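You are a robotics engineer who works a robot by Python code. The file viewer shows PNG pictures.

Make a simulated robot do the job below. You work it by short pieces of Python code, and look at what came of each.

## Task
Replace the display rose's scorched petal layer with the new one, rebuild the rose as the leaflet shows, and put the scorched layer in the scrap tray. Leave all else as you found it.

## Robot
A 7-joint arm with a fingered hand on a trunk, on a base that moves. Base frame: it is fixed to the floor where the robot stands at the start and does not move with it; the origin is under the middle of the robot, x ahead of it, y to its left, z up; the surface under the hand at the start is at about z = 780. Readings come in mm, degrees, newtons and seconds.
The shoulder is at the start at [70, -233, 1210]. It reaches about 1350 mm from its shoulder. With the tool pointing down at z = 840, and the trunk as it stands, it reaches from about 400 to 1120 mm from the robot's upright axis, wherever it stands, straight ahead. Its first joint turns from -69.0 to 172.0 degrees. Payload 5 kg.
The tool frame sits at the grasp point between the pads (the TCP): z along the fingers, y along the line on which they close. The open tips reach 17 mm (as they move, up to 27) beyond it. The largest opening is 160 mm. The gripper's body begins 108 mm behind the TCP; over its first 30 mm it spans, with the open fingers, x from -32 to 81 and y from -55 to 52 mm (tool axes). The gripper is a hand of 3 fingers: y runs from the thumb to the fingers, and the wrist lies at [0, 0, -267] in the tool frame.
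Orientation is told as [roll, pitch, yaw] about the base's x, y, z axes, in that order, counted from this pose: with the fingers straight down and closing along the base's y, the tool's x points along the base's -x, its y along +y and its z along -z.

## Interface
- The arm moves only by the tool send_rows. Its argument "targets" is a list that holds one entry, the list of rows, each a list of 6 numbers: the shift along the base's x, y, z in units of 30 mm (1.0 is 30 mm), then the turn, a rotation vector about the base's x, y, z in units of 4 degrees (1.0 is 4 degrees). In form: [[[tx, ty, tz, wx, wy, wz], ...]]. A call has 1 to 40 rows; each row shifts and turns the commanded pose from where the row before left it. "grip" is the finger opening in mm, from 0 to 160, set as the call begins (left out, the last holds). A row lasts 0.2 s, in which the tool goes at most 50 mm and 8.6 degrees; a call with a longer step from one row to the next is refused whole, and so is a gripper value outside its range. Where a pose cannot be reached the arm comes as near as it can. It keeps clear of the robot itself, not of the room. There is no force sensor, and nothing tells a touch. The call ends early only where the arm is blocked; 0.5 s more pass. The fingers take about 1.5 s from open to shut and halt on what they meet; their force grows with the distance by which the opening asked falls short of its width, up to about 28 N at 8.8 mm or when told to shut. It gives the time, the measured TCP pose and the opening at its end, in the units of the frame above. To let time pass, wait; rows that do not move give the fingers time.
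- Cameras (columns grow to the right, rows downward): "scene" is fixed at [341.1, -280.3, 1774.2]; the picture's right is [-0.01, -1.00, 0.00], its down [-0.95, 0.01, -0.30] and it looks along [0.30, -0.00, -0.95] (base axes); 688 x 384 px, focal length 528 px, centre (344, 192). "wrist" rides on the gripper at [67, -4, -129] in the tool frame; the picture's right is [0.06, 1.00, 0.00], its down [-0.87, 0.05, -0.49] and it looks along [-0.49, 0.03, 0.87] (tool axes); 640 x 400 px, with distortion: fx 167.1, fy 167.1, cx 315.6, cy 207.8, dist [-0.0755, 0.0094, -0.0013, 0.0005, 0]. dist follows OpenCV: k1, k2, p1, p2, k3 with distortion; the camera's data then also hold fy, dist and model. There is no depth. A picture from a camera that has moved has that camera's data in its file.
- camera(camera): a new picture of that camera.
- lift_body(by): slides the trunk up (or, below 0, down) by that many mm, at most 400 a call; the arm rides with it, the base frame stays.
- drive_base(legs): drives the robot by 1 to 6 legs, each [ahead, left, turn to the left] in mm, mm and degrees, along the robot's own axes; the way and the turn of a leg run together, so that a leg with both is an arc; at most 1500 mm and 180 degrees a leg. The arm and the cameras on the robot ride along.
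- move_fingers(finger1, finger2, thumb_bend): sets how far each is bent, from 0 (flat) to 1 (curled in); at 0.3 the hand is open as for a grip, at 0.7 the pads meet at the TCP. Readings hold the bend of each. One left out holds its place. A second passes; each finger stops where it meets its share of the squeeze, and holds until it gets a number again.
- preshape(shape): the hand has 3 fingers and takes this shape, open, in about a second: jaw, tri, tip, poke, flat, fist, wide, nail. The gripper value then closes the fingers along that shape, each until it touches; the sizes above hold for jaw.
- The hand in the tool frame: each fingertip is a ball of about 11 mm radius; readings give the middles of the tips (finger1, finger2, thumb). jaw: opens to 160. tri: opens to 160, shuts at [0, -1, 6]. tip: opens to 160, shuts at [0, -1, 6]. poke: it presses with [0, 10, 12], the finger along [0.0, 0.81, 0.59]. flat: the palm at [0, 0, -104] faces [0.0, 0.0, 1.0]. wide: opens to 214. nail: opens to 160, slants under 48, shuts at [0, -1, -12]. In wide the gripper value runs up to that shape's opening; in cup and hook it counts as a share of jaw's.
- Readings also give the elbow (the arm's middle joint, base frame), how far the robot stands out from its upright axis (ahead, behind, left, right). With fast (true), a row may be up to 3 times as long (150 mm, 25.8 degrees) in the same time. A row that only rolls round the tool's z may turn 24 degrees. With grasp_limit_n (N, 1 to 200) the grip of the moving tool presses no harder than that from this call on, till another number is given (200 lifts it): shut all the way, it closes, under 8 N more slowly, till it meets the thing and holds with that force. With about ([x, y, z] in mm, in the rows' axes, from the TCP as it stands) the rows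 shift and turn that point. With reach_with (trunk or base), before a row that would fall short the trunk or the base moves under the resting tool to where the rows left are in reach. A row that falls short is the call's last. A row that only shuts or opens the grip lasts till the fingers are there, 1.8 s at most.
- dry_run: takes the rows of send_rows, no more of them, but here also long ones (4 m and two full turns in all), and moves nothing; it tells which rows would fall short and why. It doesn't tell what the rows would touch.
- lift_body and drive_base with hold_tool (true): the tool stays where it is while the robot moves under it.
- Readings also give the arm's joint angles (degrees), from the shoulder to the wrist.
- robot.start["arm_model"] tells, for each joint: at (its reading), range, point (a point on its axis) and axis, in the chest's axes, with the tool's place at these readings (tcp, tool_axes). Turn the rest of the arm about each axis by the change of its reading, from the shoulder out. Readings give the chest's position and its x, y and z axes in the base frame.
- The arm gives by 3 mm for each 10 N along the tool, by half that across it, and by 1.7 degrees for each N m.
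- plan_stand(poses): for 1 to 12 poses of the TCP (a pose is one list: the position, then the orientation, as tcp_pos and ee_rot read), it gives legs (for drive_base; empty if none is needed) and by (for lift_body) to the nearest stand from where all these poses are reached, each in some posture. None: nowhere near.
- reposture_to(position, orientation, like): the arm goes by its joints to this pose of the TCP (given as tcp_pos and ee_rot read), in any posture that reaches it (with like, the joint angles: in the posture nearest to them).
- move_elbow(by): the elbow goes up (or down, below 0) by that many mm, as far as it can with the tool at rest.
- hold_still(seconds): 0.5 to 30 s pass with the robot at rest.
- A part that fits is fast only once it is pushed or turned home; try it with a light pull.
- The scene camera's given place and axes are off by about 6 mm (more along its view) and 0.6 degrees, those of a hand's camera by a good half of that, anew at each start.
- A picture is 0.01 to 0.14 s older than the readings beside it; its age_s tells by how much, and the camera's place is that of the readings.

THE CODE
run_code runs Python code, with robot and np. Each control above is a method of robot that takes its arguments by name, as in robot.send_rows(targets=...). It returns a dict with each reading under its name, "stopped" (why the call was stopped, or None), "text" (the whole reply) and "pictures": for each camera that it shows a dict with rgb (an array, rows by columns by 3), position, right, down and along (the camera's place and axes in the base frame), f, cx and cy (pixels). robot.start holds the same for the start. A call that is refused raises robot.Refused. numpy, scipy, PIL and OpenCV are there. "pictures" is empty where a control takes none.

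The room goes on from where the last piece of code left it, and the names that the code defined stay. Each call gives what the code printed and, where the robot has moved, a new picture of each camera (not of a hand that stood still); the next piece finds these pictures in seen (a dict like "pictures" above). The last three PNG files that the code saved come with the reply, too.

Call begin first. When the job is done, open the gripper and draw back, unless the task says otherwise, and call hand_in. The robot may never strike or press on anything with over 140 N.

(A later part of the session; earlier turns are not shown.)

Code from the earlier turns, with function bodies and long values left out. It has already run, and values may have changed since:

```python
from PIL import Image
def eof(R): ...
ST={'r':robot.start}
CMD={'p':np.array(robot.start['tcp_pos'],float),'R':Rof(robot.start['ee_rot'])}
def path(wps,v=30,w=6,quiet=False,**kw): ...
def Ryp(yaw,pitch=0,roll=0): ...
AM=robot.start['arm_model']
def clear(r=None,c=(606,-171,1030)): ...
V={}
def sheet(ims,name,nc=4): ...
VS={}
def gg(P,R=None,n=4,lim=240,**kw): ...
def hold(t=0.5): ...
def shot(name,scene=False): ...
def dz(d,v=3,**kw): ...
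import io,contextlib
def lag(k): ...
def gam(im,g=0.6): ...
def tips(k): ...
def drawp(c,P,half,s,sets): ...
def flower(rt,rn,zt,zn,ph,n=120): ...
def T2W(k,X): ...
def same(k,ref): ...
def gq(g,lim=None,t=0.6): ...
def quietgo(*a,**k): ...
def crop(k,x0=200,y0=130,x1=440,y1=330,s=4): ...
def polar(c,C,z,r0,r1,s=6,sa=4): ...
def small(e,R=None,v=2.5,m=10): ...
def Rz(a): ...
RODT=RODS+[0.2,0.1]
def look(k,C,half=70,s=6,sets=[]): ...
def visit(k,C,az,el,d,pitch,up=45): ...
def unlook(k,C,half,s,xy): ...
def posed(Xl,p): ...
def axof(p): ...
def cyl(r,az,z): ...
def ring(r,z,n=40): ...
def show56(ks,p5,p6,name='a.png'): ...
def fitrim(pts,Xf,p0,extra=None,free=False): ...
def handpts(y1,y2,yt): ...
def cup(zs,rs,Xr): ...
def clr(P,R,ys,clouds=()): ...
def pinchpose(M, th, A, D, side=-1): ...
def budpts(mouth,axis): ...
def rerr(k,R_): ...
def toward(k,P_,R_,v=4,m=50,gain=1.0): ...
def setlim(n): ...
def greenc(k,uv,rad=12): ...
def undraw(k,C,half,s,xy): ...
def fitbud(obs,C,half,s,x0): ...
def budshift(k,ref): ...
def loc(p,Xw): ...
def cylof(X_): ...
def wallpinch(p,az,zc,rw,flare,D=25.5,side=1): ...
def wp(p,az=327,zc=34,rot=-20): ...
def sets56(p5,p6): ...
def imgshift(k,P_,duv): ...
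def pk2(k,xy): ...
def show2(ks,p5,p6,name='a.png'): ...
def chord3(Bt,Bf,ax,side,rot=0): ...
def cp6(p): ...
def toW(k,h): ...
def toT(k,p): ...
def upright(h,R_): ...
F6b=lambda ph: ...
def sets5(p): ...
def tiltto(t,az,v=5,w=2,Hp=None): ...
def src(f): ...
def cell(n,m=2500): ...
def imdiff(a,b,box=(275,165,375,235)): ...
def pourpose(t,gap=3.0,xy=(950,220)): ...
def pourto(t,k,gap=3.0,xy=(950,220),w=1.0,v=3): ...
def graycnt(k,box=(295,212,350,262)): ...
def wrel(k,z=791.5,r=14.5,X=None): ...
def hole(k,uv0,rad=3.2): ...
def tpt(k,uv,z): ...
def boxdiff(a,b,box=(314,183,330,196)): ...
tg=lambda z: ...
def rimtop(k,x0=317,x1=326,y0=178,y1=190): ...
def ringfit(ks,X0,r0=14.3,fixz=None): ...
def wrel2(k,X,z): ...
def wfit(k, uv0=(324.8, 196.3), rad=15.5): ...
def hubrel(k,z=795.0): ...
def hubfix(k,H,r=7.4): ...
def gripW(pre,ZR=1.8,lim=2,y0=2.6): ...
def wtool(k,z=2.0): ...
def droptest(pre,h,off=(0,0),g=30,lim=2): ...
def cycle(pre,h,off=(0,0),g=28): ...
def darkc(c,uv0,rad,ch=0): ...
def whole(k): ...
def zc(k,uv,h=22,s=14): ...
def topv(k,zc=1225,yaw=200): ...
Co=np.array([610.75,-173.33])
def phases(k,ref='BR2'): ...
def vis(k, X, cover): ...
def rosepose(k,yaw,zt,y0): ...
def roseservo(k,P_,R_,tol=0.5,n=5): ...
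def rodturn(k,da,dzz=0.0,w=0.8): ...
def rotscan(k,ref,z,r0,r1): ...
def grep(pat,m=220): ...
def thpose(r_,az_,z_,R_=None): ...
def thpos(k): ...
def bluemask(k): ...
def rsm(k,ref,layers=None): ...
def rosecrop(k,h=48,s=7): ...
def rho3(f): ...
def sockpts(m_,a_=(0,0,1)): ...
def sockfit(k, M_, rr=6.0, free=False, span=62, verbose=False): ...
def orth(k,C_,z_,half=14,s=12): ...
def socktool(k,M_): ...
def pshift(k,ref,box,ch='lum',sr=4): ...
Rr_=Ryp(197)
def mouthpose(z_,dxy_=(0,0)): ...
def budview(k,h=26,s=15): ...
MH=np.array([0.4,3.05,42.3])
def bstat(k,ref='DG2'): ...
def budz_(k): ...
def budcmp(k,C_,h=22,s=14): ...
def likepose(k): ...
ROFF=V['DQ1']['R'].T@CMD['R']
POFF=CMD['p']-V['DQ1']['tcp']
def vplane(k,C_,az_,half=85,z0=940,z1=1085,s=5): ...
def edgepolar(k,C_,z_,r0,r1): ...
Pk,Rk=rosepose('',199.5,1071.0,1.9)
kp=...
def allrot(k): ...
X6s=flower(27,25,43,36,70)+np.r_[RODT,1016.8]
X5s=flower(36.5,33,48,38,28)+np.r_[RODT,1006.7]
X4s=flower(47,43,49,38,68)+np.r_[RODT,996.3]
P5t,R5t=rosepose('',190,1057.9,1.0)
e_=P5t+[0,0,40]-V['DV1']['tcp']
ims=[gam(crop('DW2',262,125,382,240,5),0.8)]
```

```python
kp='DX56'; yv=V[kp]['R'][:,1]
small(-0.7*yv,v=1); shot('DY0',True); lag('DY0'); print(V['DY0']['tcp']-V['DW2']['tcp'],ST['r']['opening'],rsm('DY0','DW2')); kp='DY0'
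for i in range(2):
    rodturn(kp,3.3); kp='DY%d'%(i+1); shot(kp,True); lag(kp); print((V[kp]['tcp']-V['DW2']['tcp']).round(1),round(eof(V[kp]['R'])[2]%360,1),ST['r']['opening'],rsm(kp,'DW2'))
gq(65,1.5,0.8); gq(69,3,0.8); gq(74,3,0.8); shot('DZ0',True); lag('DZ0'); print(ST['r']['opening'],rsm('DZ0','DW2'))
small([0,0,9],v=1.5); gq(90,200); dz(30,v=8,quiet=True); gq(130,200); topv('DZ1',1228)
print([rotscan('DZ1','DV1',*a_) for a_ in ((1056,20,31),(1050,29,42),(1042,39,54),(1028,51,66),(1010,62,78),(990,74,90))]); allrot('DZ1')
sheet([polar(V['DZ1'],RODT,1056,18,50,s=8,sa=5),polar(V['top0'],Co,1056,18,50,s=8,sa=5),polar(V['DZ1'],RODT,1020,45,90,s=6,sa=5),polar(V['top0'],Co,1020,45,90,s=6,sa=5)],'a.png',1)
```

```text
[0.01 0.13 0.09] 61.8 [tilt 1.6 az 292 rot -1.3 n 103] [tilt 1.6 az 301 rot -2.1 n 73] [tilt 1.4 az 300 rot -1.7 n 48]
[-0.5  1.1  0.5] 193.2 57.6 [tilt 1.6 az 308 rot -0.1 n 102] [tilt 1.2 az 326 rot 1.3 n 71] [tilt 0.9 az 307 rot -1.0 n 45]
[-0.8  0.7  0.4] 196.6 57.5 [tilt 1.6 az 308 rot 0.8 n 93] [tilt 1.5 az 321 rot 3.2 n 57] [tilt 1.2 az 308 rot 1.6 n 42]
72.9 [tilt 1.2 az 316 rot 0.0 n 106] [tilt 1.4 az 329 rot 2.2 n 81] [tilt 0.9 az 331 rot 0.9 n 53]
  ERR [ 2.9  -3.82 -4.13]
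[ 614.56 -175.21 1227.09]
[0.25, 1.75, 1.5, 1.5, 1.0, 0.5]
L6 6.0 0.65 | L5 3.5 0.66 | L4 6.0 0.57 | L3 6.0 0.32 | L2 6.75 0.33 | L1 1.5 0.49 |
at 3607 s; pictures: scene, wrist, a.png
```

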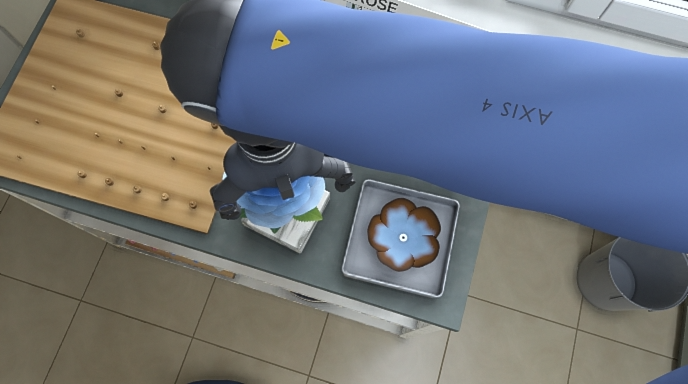

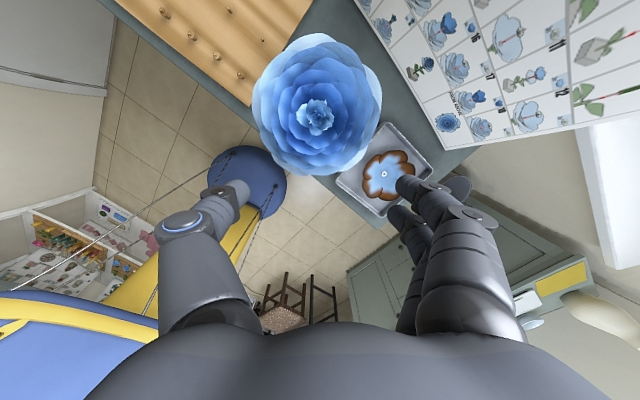

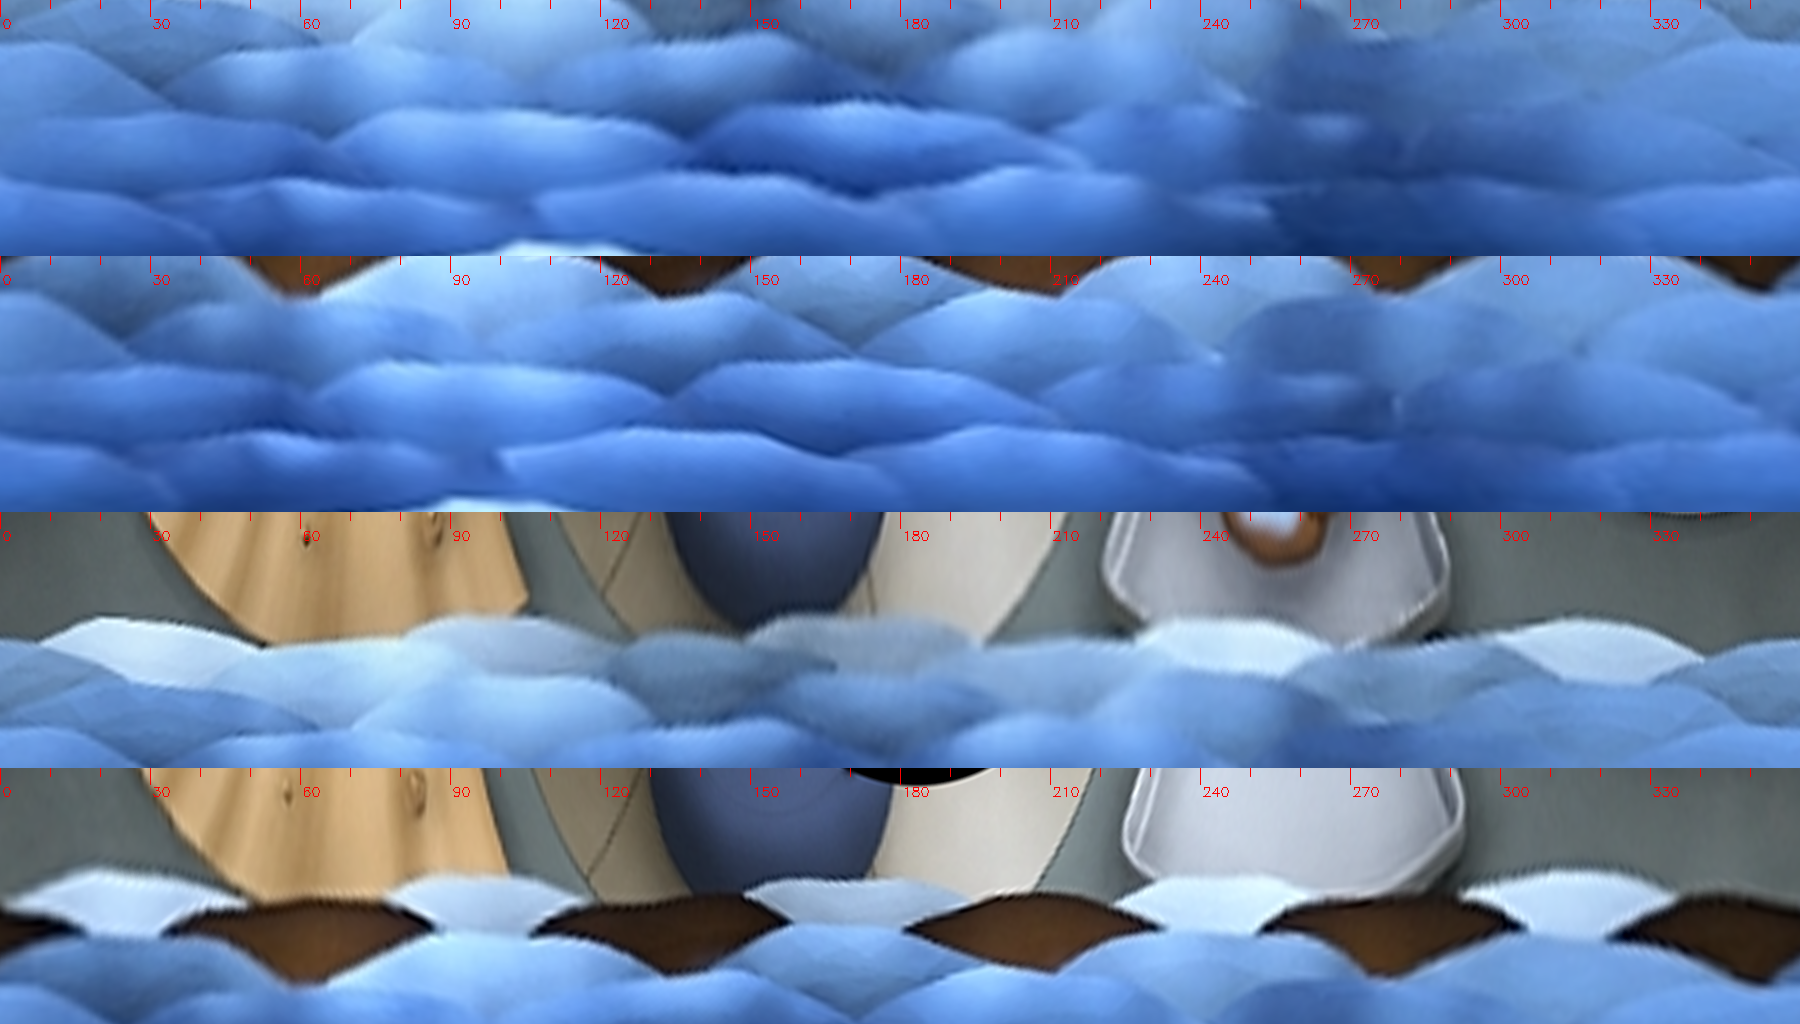

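```python
gq(34,200,1.2); Pb_=mouthpose(1033.5)
e_=Pb_+[0,0,24]-V['DZ1']['tcp']; print(e_); assert abs(e_[2])<6
quietgo(CMD['p']+[0,0,10],None,v=8); quietgo(CMD['p']+e_,Rr_@V['DZ1']['R'].T@CMD['R'],v=8,w=3); shot('EA0',True); lag('EA0'); print(V['EA0']['tcp']-Pb_)
toward('EA0',Pb_+[0,0,12],Rr_,v=4,m=30); shot('EA1',True); lag('EA1'); toward('EA1',Pb_+[0,0,2],Rr_,v=2,m=14); roseservo('EA2',Pb_,Rr_,tol=0.6,n=3)
for k_ in ('DP2','EA2'): budz_(k_)
sheet([budcmp('EA2',RODT),budcmp('DP2',RODT),budcmp('bud_1',Co)],'a.png',3)
```

```text
[56.02 31.74  4.31]
[ 0.32 -0.51 34.12]
EA2 err [ 0.16 -0.43 -0.1 ] it 1 [0.03 0.09 0.05]
DP2 hand [  -0.3    0.  1033.2] lag -1.5 top [-1.   -4.2   0.87] sock [ 0.   -3.3   0.92] bud z free 1025.2 1023.6 held 1024.7 34.1 [-0.7  2.2 18.4]
EA2 hand [  -0.1    0.4 1033.6] lag -0.7 top [-0.2  -4.5   0.88] sock [ 0.6  -3.3   0.93] bud z free 1024.4 1023.3 held 1024.5 34.1 [-0.7  2.2 18.4]
at 3619 s; pictures: scene, wrist, a.png
```

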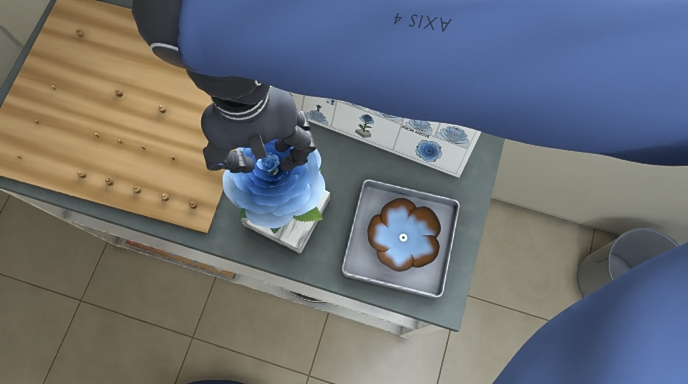

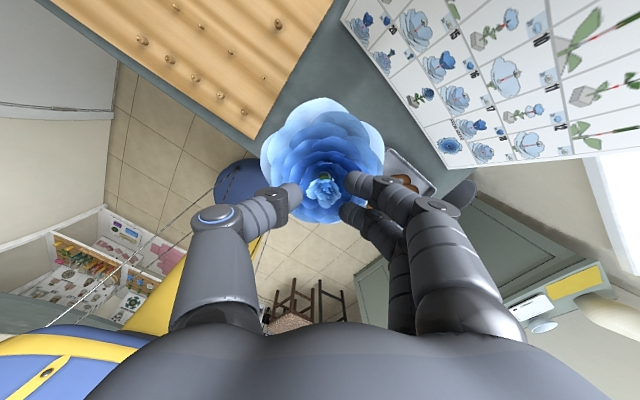

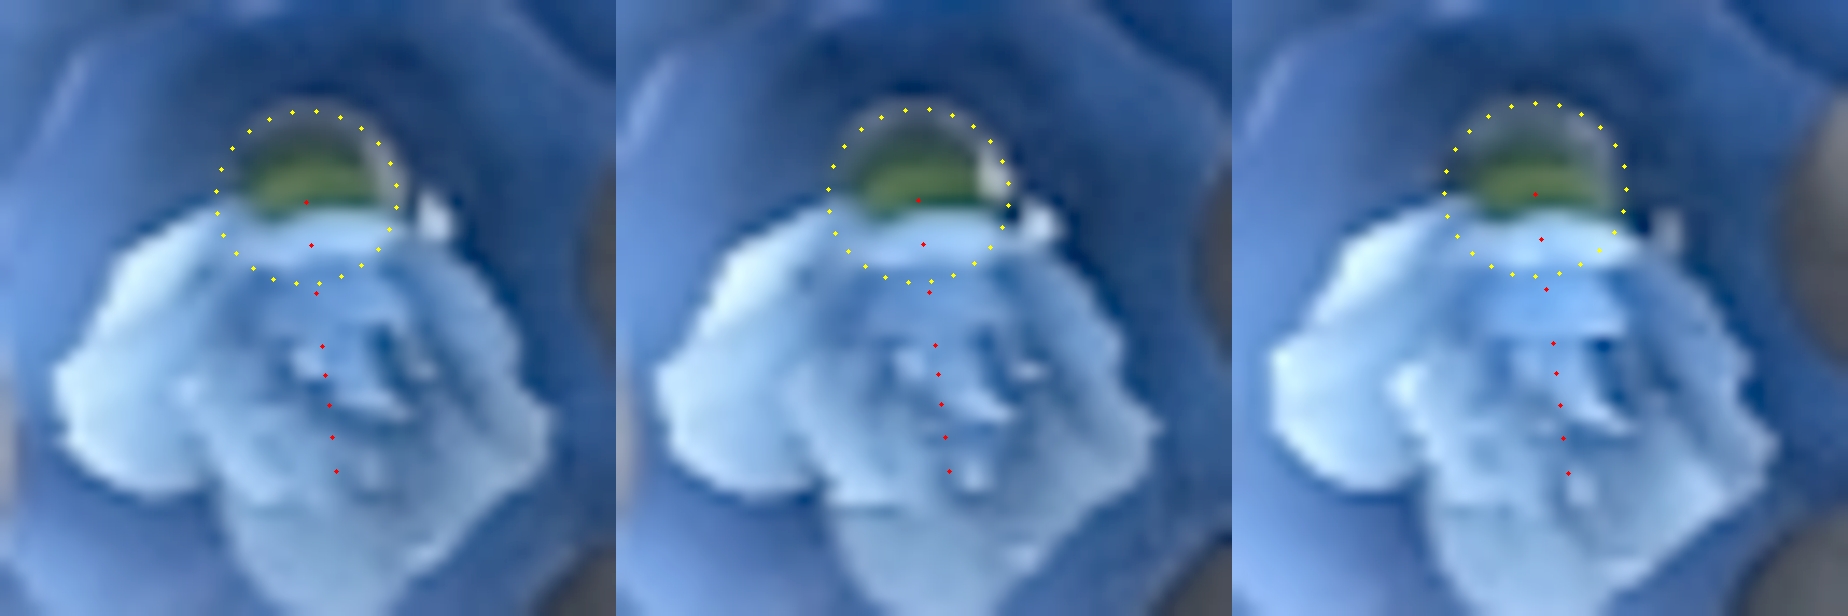

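```python
gq(25,3,0.8); toward('EA2',mouthpose(1029.3),Rr_,v=1.5,m=6,gain=0.9); shot('EB0',True); lag('EB0'); budz_('EB0')
assert np.abs(T2W('EB0',MH)[0][:2]-RODT).max()<1.3
gq(12,2.5,0.8); shot('EB1',True); lag('EB1'); budz_('EB1')
small([0,0,3.2],v=1); shot('EB2',True); lag('EB2'); budz_('EB2')
gq(25,3,0.8); gq(34,200,0.6); shot('EB3',True); lag('EB3'); budz_('EB3')
sheet([budcmp(k_,RODT) for k_ in ('EB1','EB2','EB3')],'a.png',3)
```

```text
EB0 hand [   0.3   -0.4 1030.3] lag -0.1 top [-0.9  -2.7   0.91] sock [-0.1  -2.1   0.94] bud z free 1024.7 1023.6 held 1024.9 26.8 [ 0.1  2.4 15.1]
EB1 hand [   0.2   -0.4 1030.5] lag 0.1 top [-0.8  -2.8   0.87] sock [ 0.   -2.2   0.95] bud z free 1024.6 1023.4 held 1024.8 20.4 [ 0.3  2.6 12. ]
EB2 hand [   0.7   -0.8 1033.5] lag -0.1 top [-0.9 -3.9  0.8] sock [-0.6  -2.9   0.94] bud z free 1024.7 1023.4 held 1025.6 17.9 [-0.5  2.7 10.9]
EB3 hand [   0.8   -0.7 1033.2] lag -0.4 top [-1.   -3.9   0.89] sock [-0.5  -2.7   0.92] bud z free 1024.4 1023.7 held 1025.4 35.3 [-1.2  1.5 18.9]
at 3631 s; pictures: scene, wrist, a.png
```

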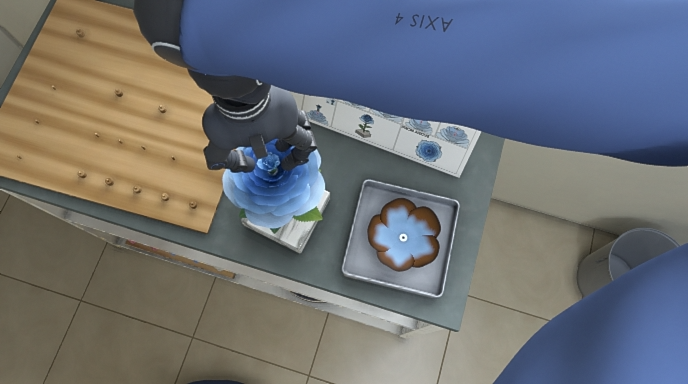

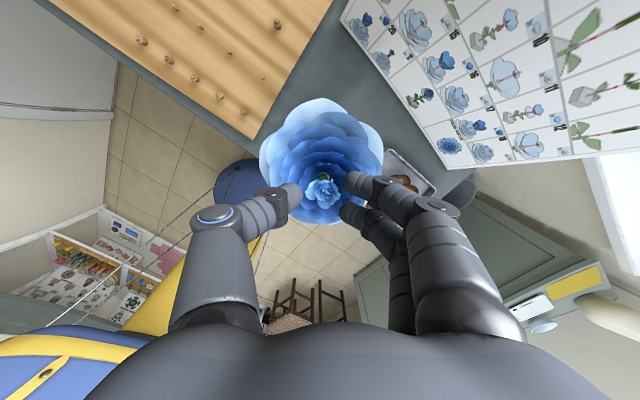

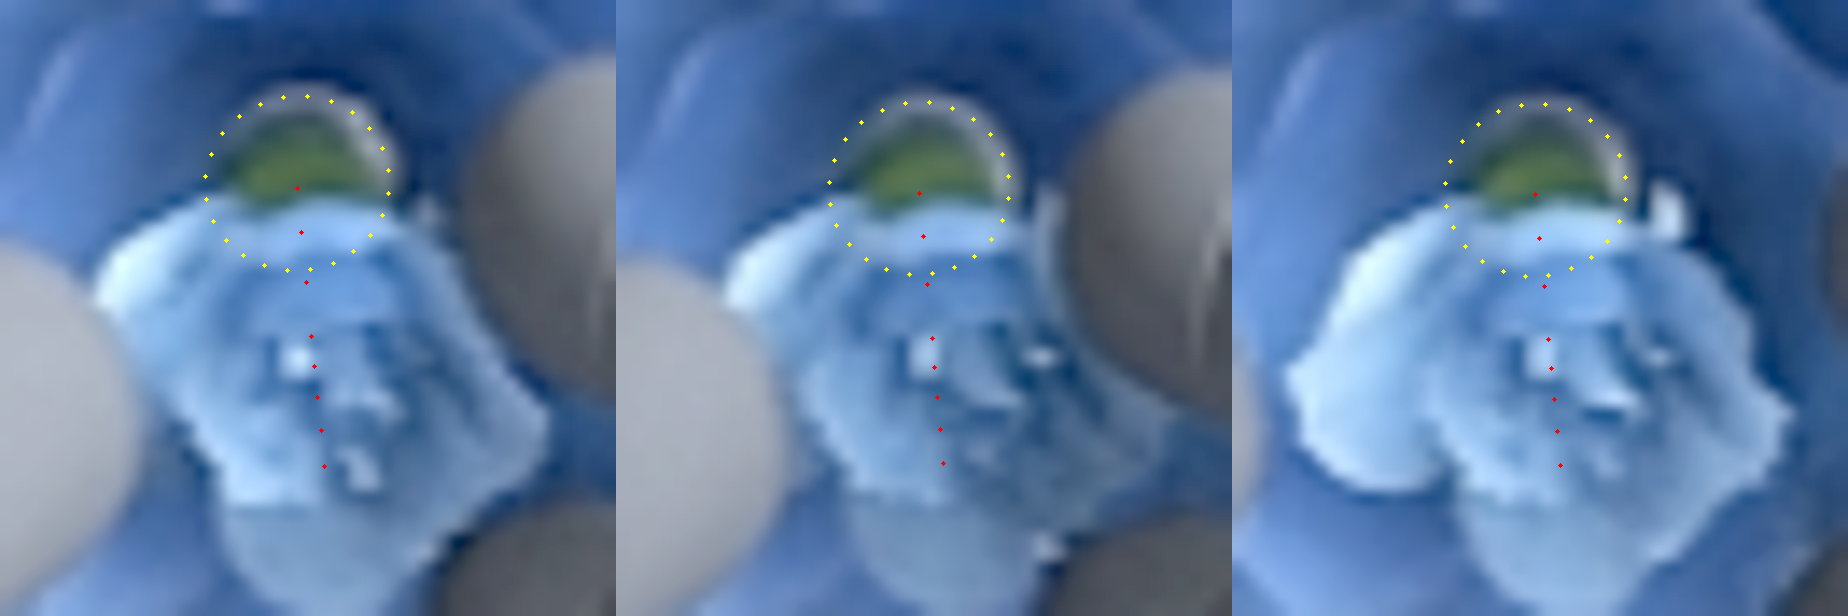

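```python
small([0,0,9],v=3); dz(15,v=8,quiet=True); gq(140,200,1.2); topv('EC1',1228); allrot('EC1'); print()
hold(25); shot('EC2',True); same('EC2','EC1'); allrot('EC2'); print()
print([rotscan('EC2','EC1',*a_) for a_ in ((1056,20,31),(1050,29,42),(1042,39,54),(1028,51,66),(1010,62,78),(990,74,90))])
drawp(V['EC2'],np.r_[RODT,1030],85,6,[]).save('a.png')
```

```text
ERR [ 3.55 -1.76 -3.78]
[ 614.25 -175.35 1225.16]
L6 6.25 0.55 | L5 3.5 0.63 | L4 6.0 0.56 | L3 6.25 0.32 | L2 7.25 0.32 | L1 1.25 0.46 | 
L6 7.0 0.43 | L5 3.75 0.53 | L4 5.5 0.53 | L3 6.25 0.3 | L2 7.0 0.32 | L1 1.0 0.46 | 
[-0.25, 0.0, -0.25, 0.0, 0.0, 0.0]
at 3663 s; pictures: scene, wrist, a.png
```

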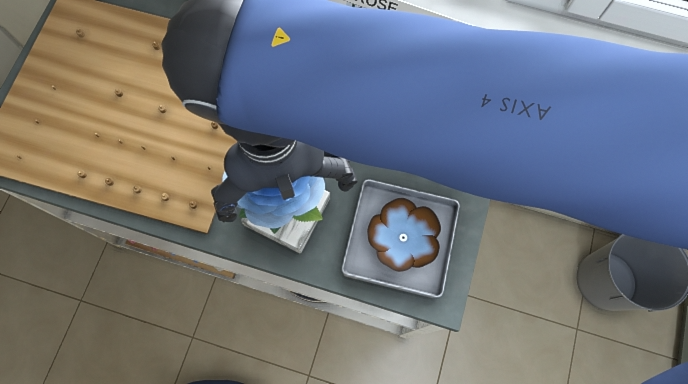

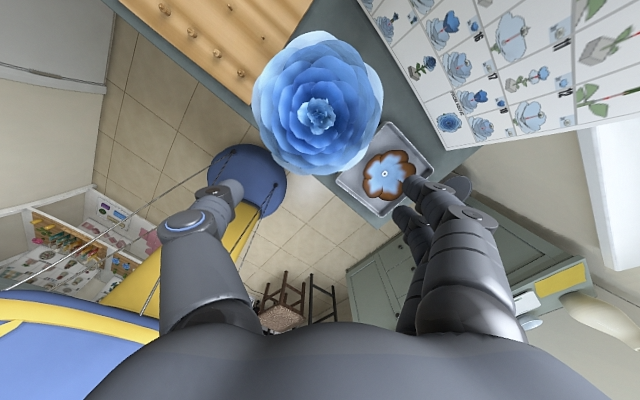

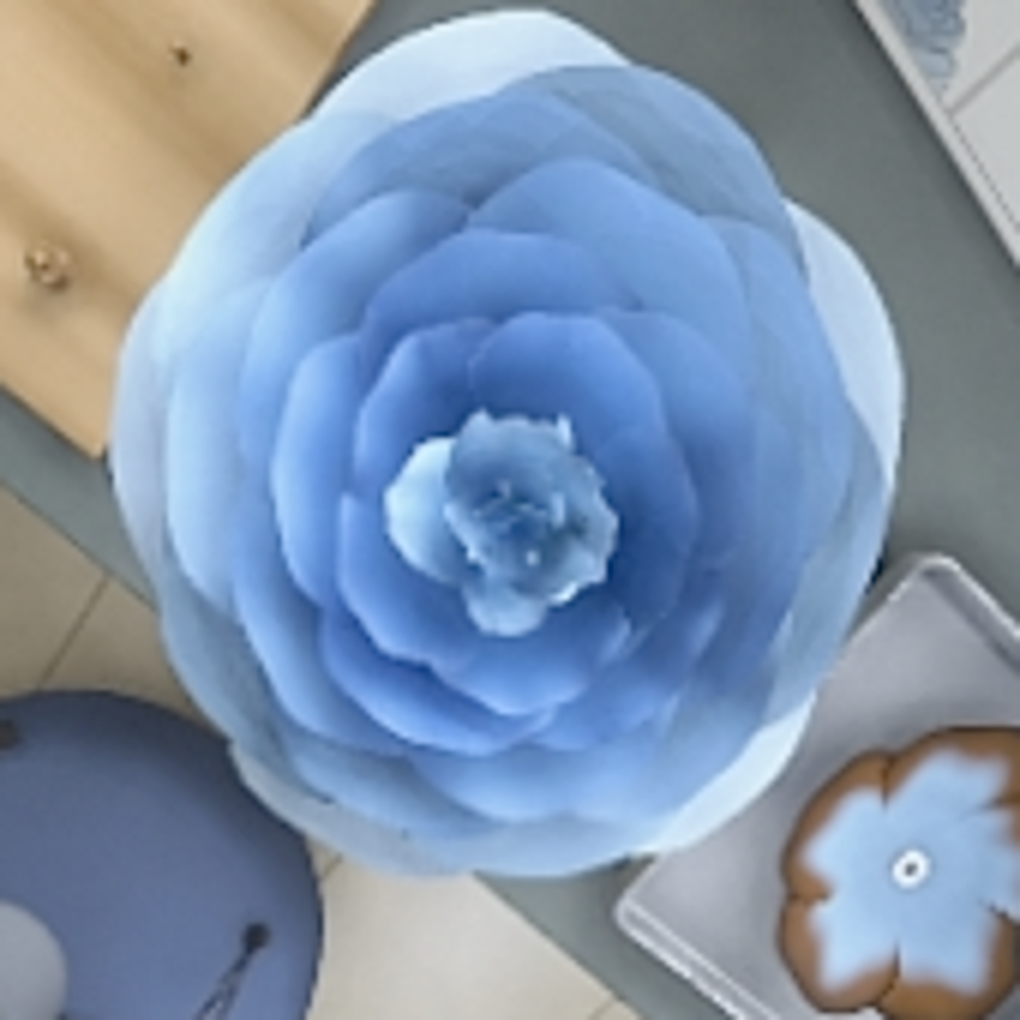

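```python
gq(160,200)
with contextlib.redirect_stdout(io.StringIO()):
    dz(110,v=18,quiet=True); gg(np.r_[520,-400,1260],Ryp(140)@ROFF,n=3,v=22,w=6); gg(np.r_[500,-520,1270],Ryp(100)@ROFF,n=2,v=22,w=6)
hold(2); shot('END',True); print(ST['r']['tcp_pos'],ST['r']['opening'],clear(),ST['r']['joint angles'])
sheet([Image.fromarray(I_).resize((1376,768),Image.BICUBIC) for I_ in (robot.start['pictures']['scene']['rgb'],VS['END']['rgb'])],'a.png',1)
```

```text
[530.8, -375.0, 1247.2] 159.8 [683, 607, 530, 481, 306] [158.5, 65.0, -145.4, 127.8, -84.1, 24.7, -98.0]
at 3674 s; pictures: scene, wrist, a.png
```

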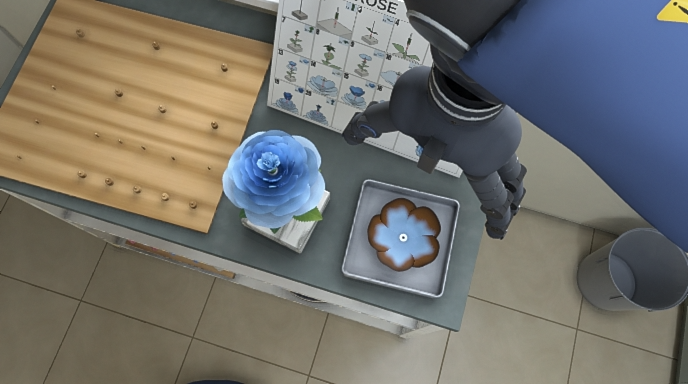

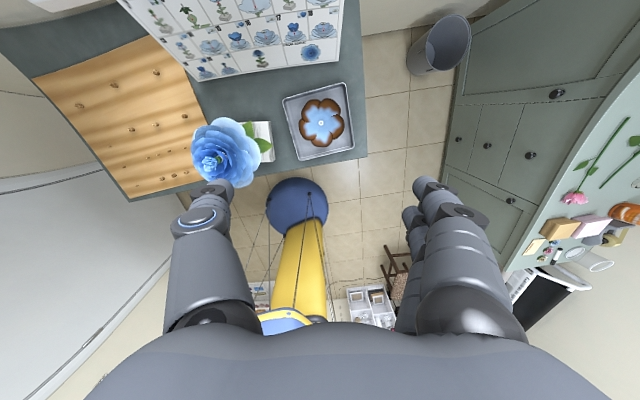

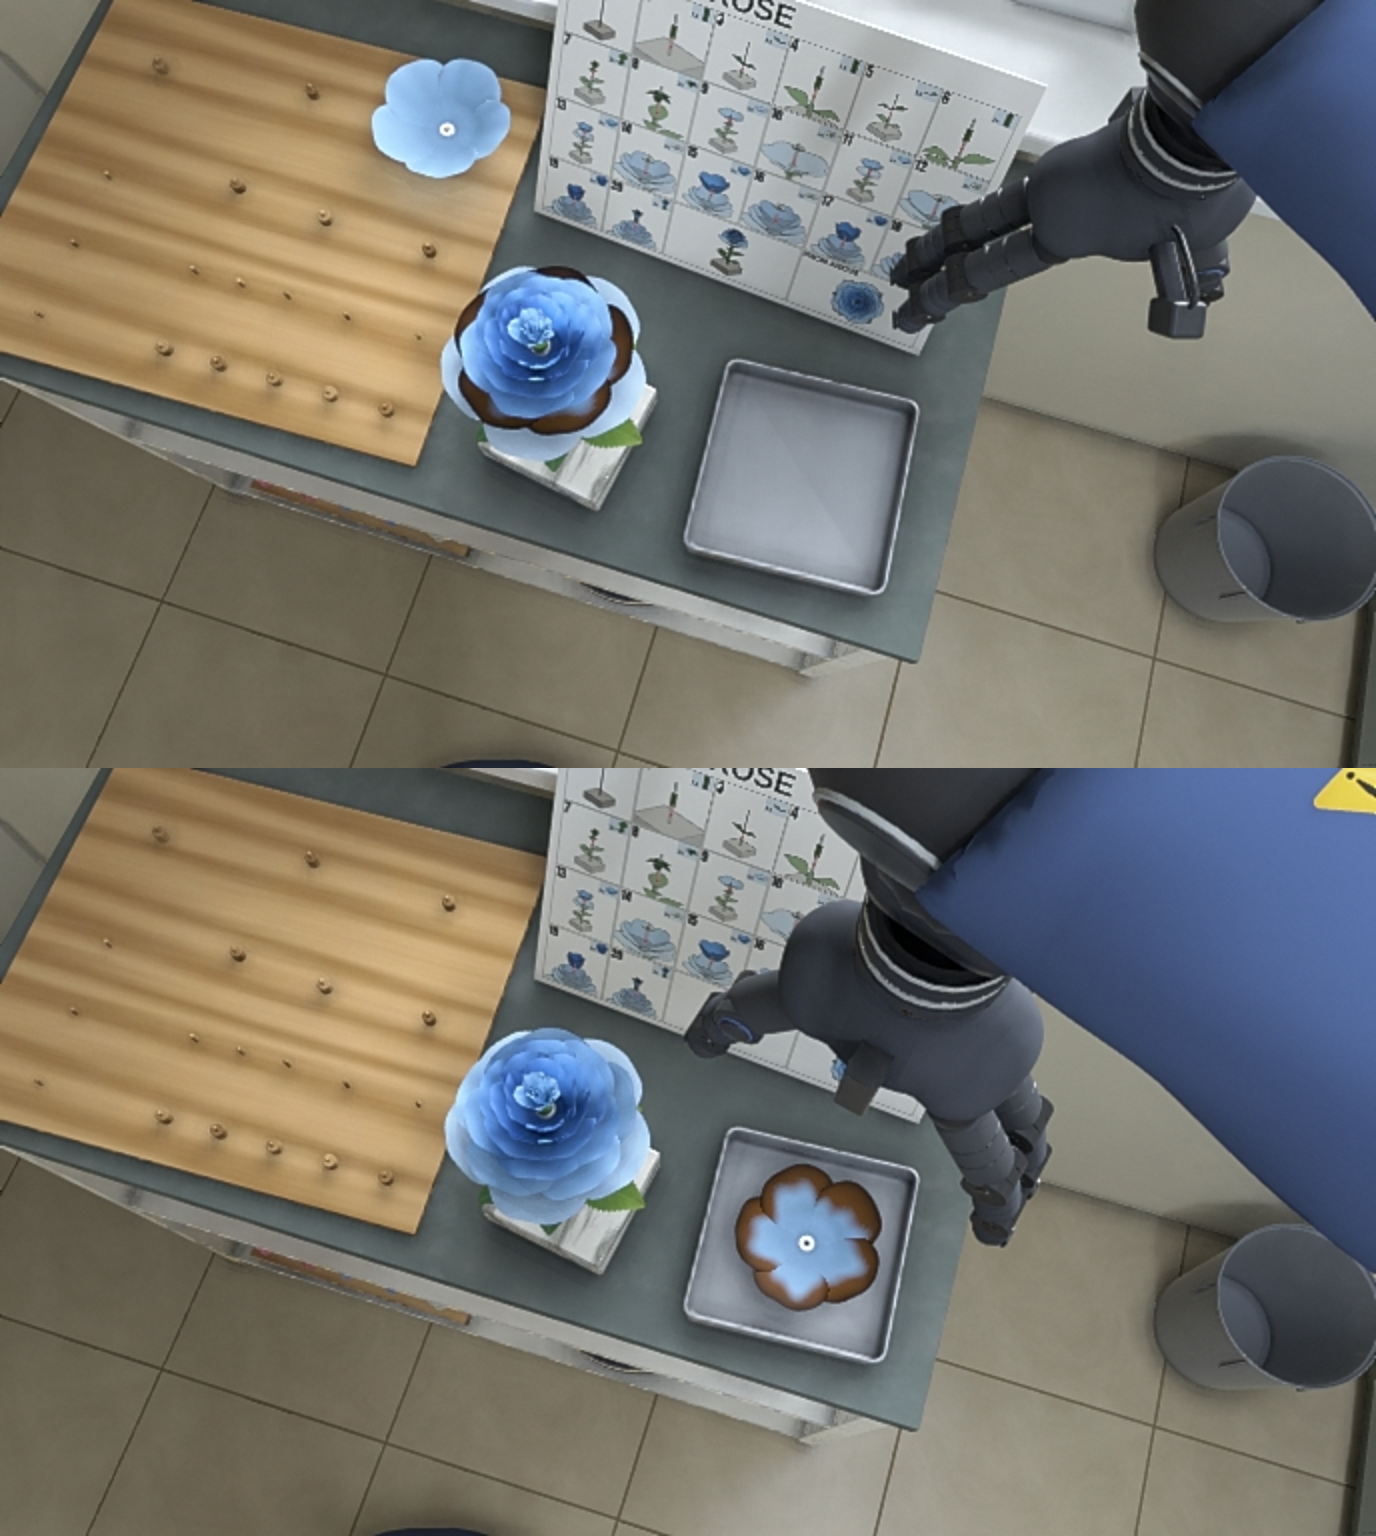

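```python
print(ST['r']['elbow'],CMD['p'],ST['r']['tcp_pos'],ST['r']['ee_rot'],AM['range'])
r=robot.dry_run(targets=[[[-0.1,-0.6,0.05,0,0,-1.2]]*8]); print(r['text'])
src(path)
```

```text
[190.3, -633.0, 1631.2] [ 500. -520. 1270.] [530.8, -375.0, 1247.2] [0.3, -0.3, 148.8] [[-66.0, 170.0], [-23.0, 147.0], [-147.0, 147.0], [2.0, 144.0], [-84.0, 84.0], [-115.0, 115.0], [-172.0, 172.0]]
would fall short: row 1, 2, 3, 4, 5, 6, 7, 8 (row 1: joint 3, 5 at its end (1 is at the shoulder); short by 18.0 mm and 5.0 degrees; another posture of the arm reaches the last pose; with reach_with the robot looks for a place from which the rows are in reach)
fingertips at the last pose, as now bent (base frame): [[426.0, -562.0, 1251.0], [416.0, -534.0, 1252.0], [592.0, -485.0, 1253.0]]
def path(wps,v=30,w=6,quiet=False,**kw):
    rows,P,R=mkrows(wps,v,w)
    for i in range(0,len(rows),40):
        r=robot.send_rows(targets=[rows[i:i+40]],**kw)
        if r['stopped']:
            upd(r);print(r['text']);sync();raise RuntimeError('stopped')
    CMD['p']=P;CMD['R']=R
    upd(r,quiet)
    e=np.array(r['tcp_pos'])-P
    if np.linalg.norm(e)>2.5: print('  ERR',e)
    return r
at 3674 s; pictures: scene, wrist
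```

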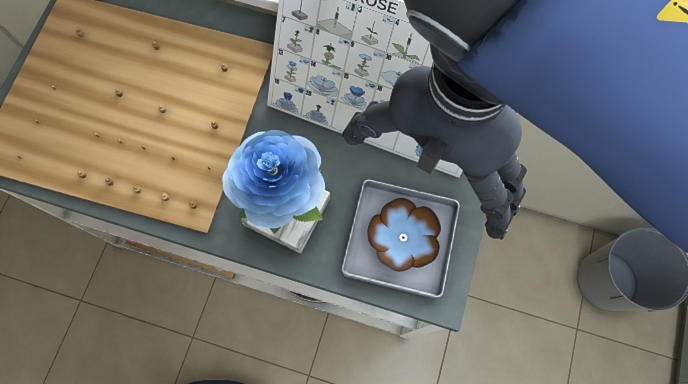

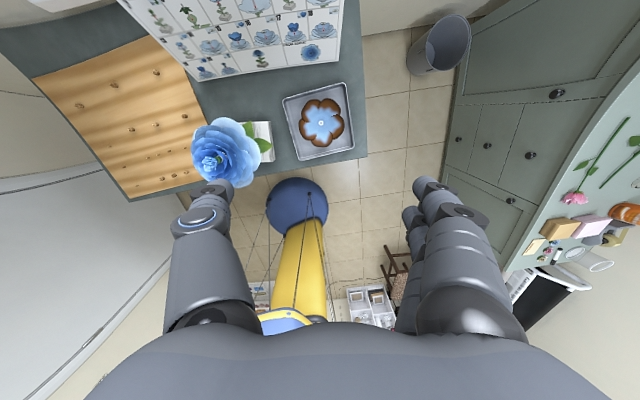

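Request:
hand_in()

```text
Handed in.
```

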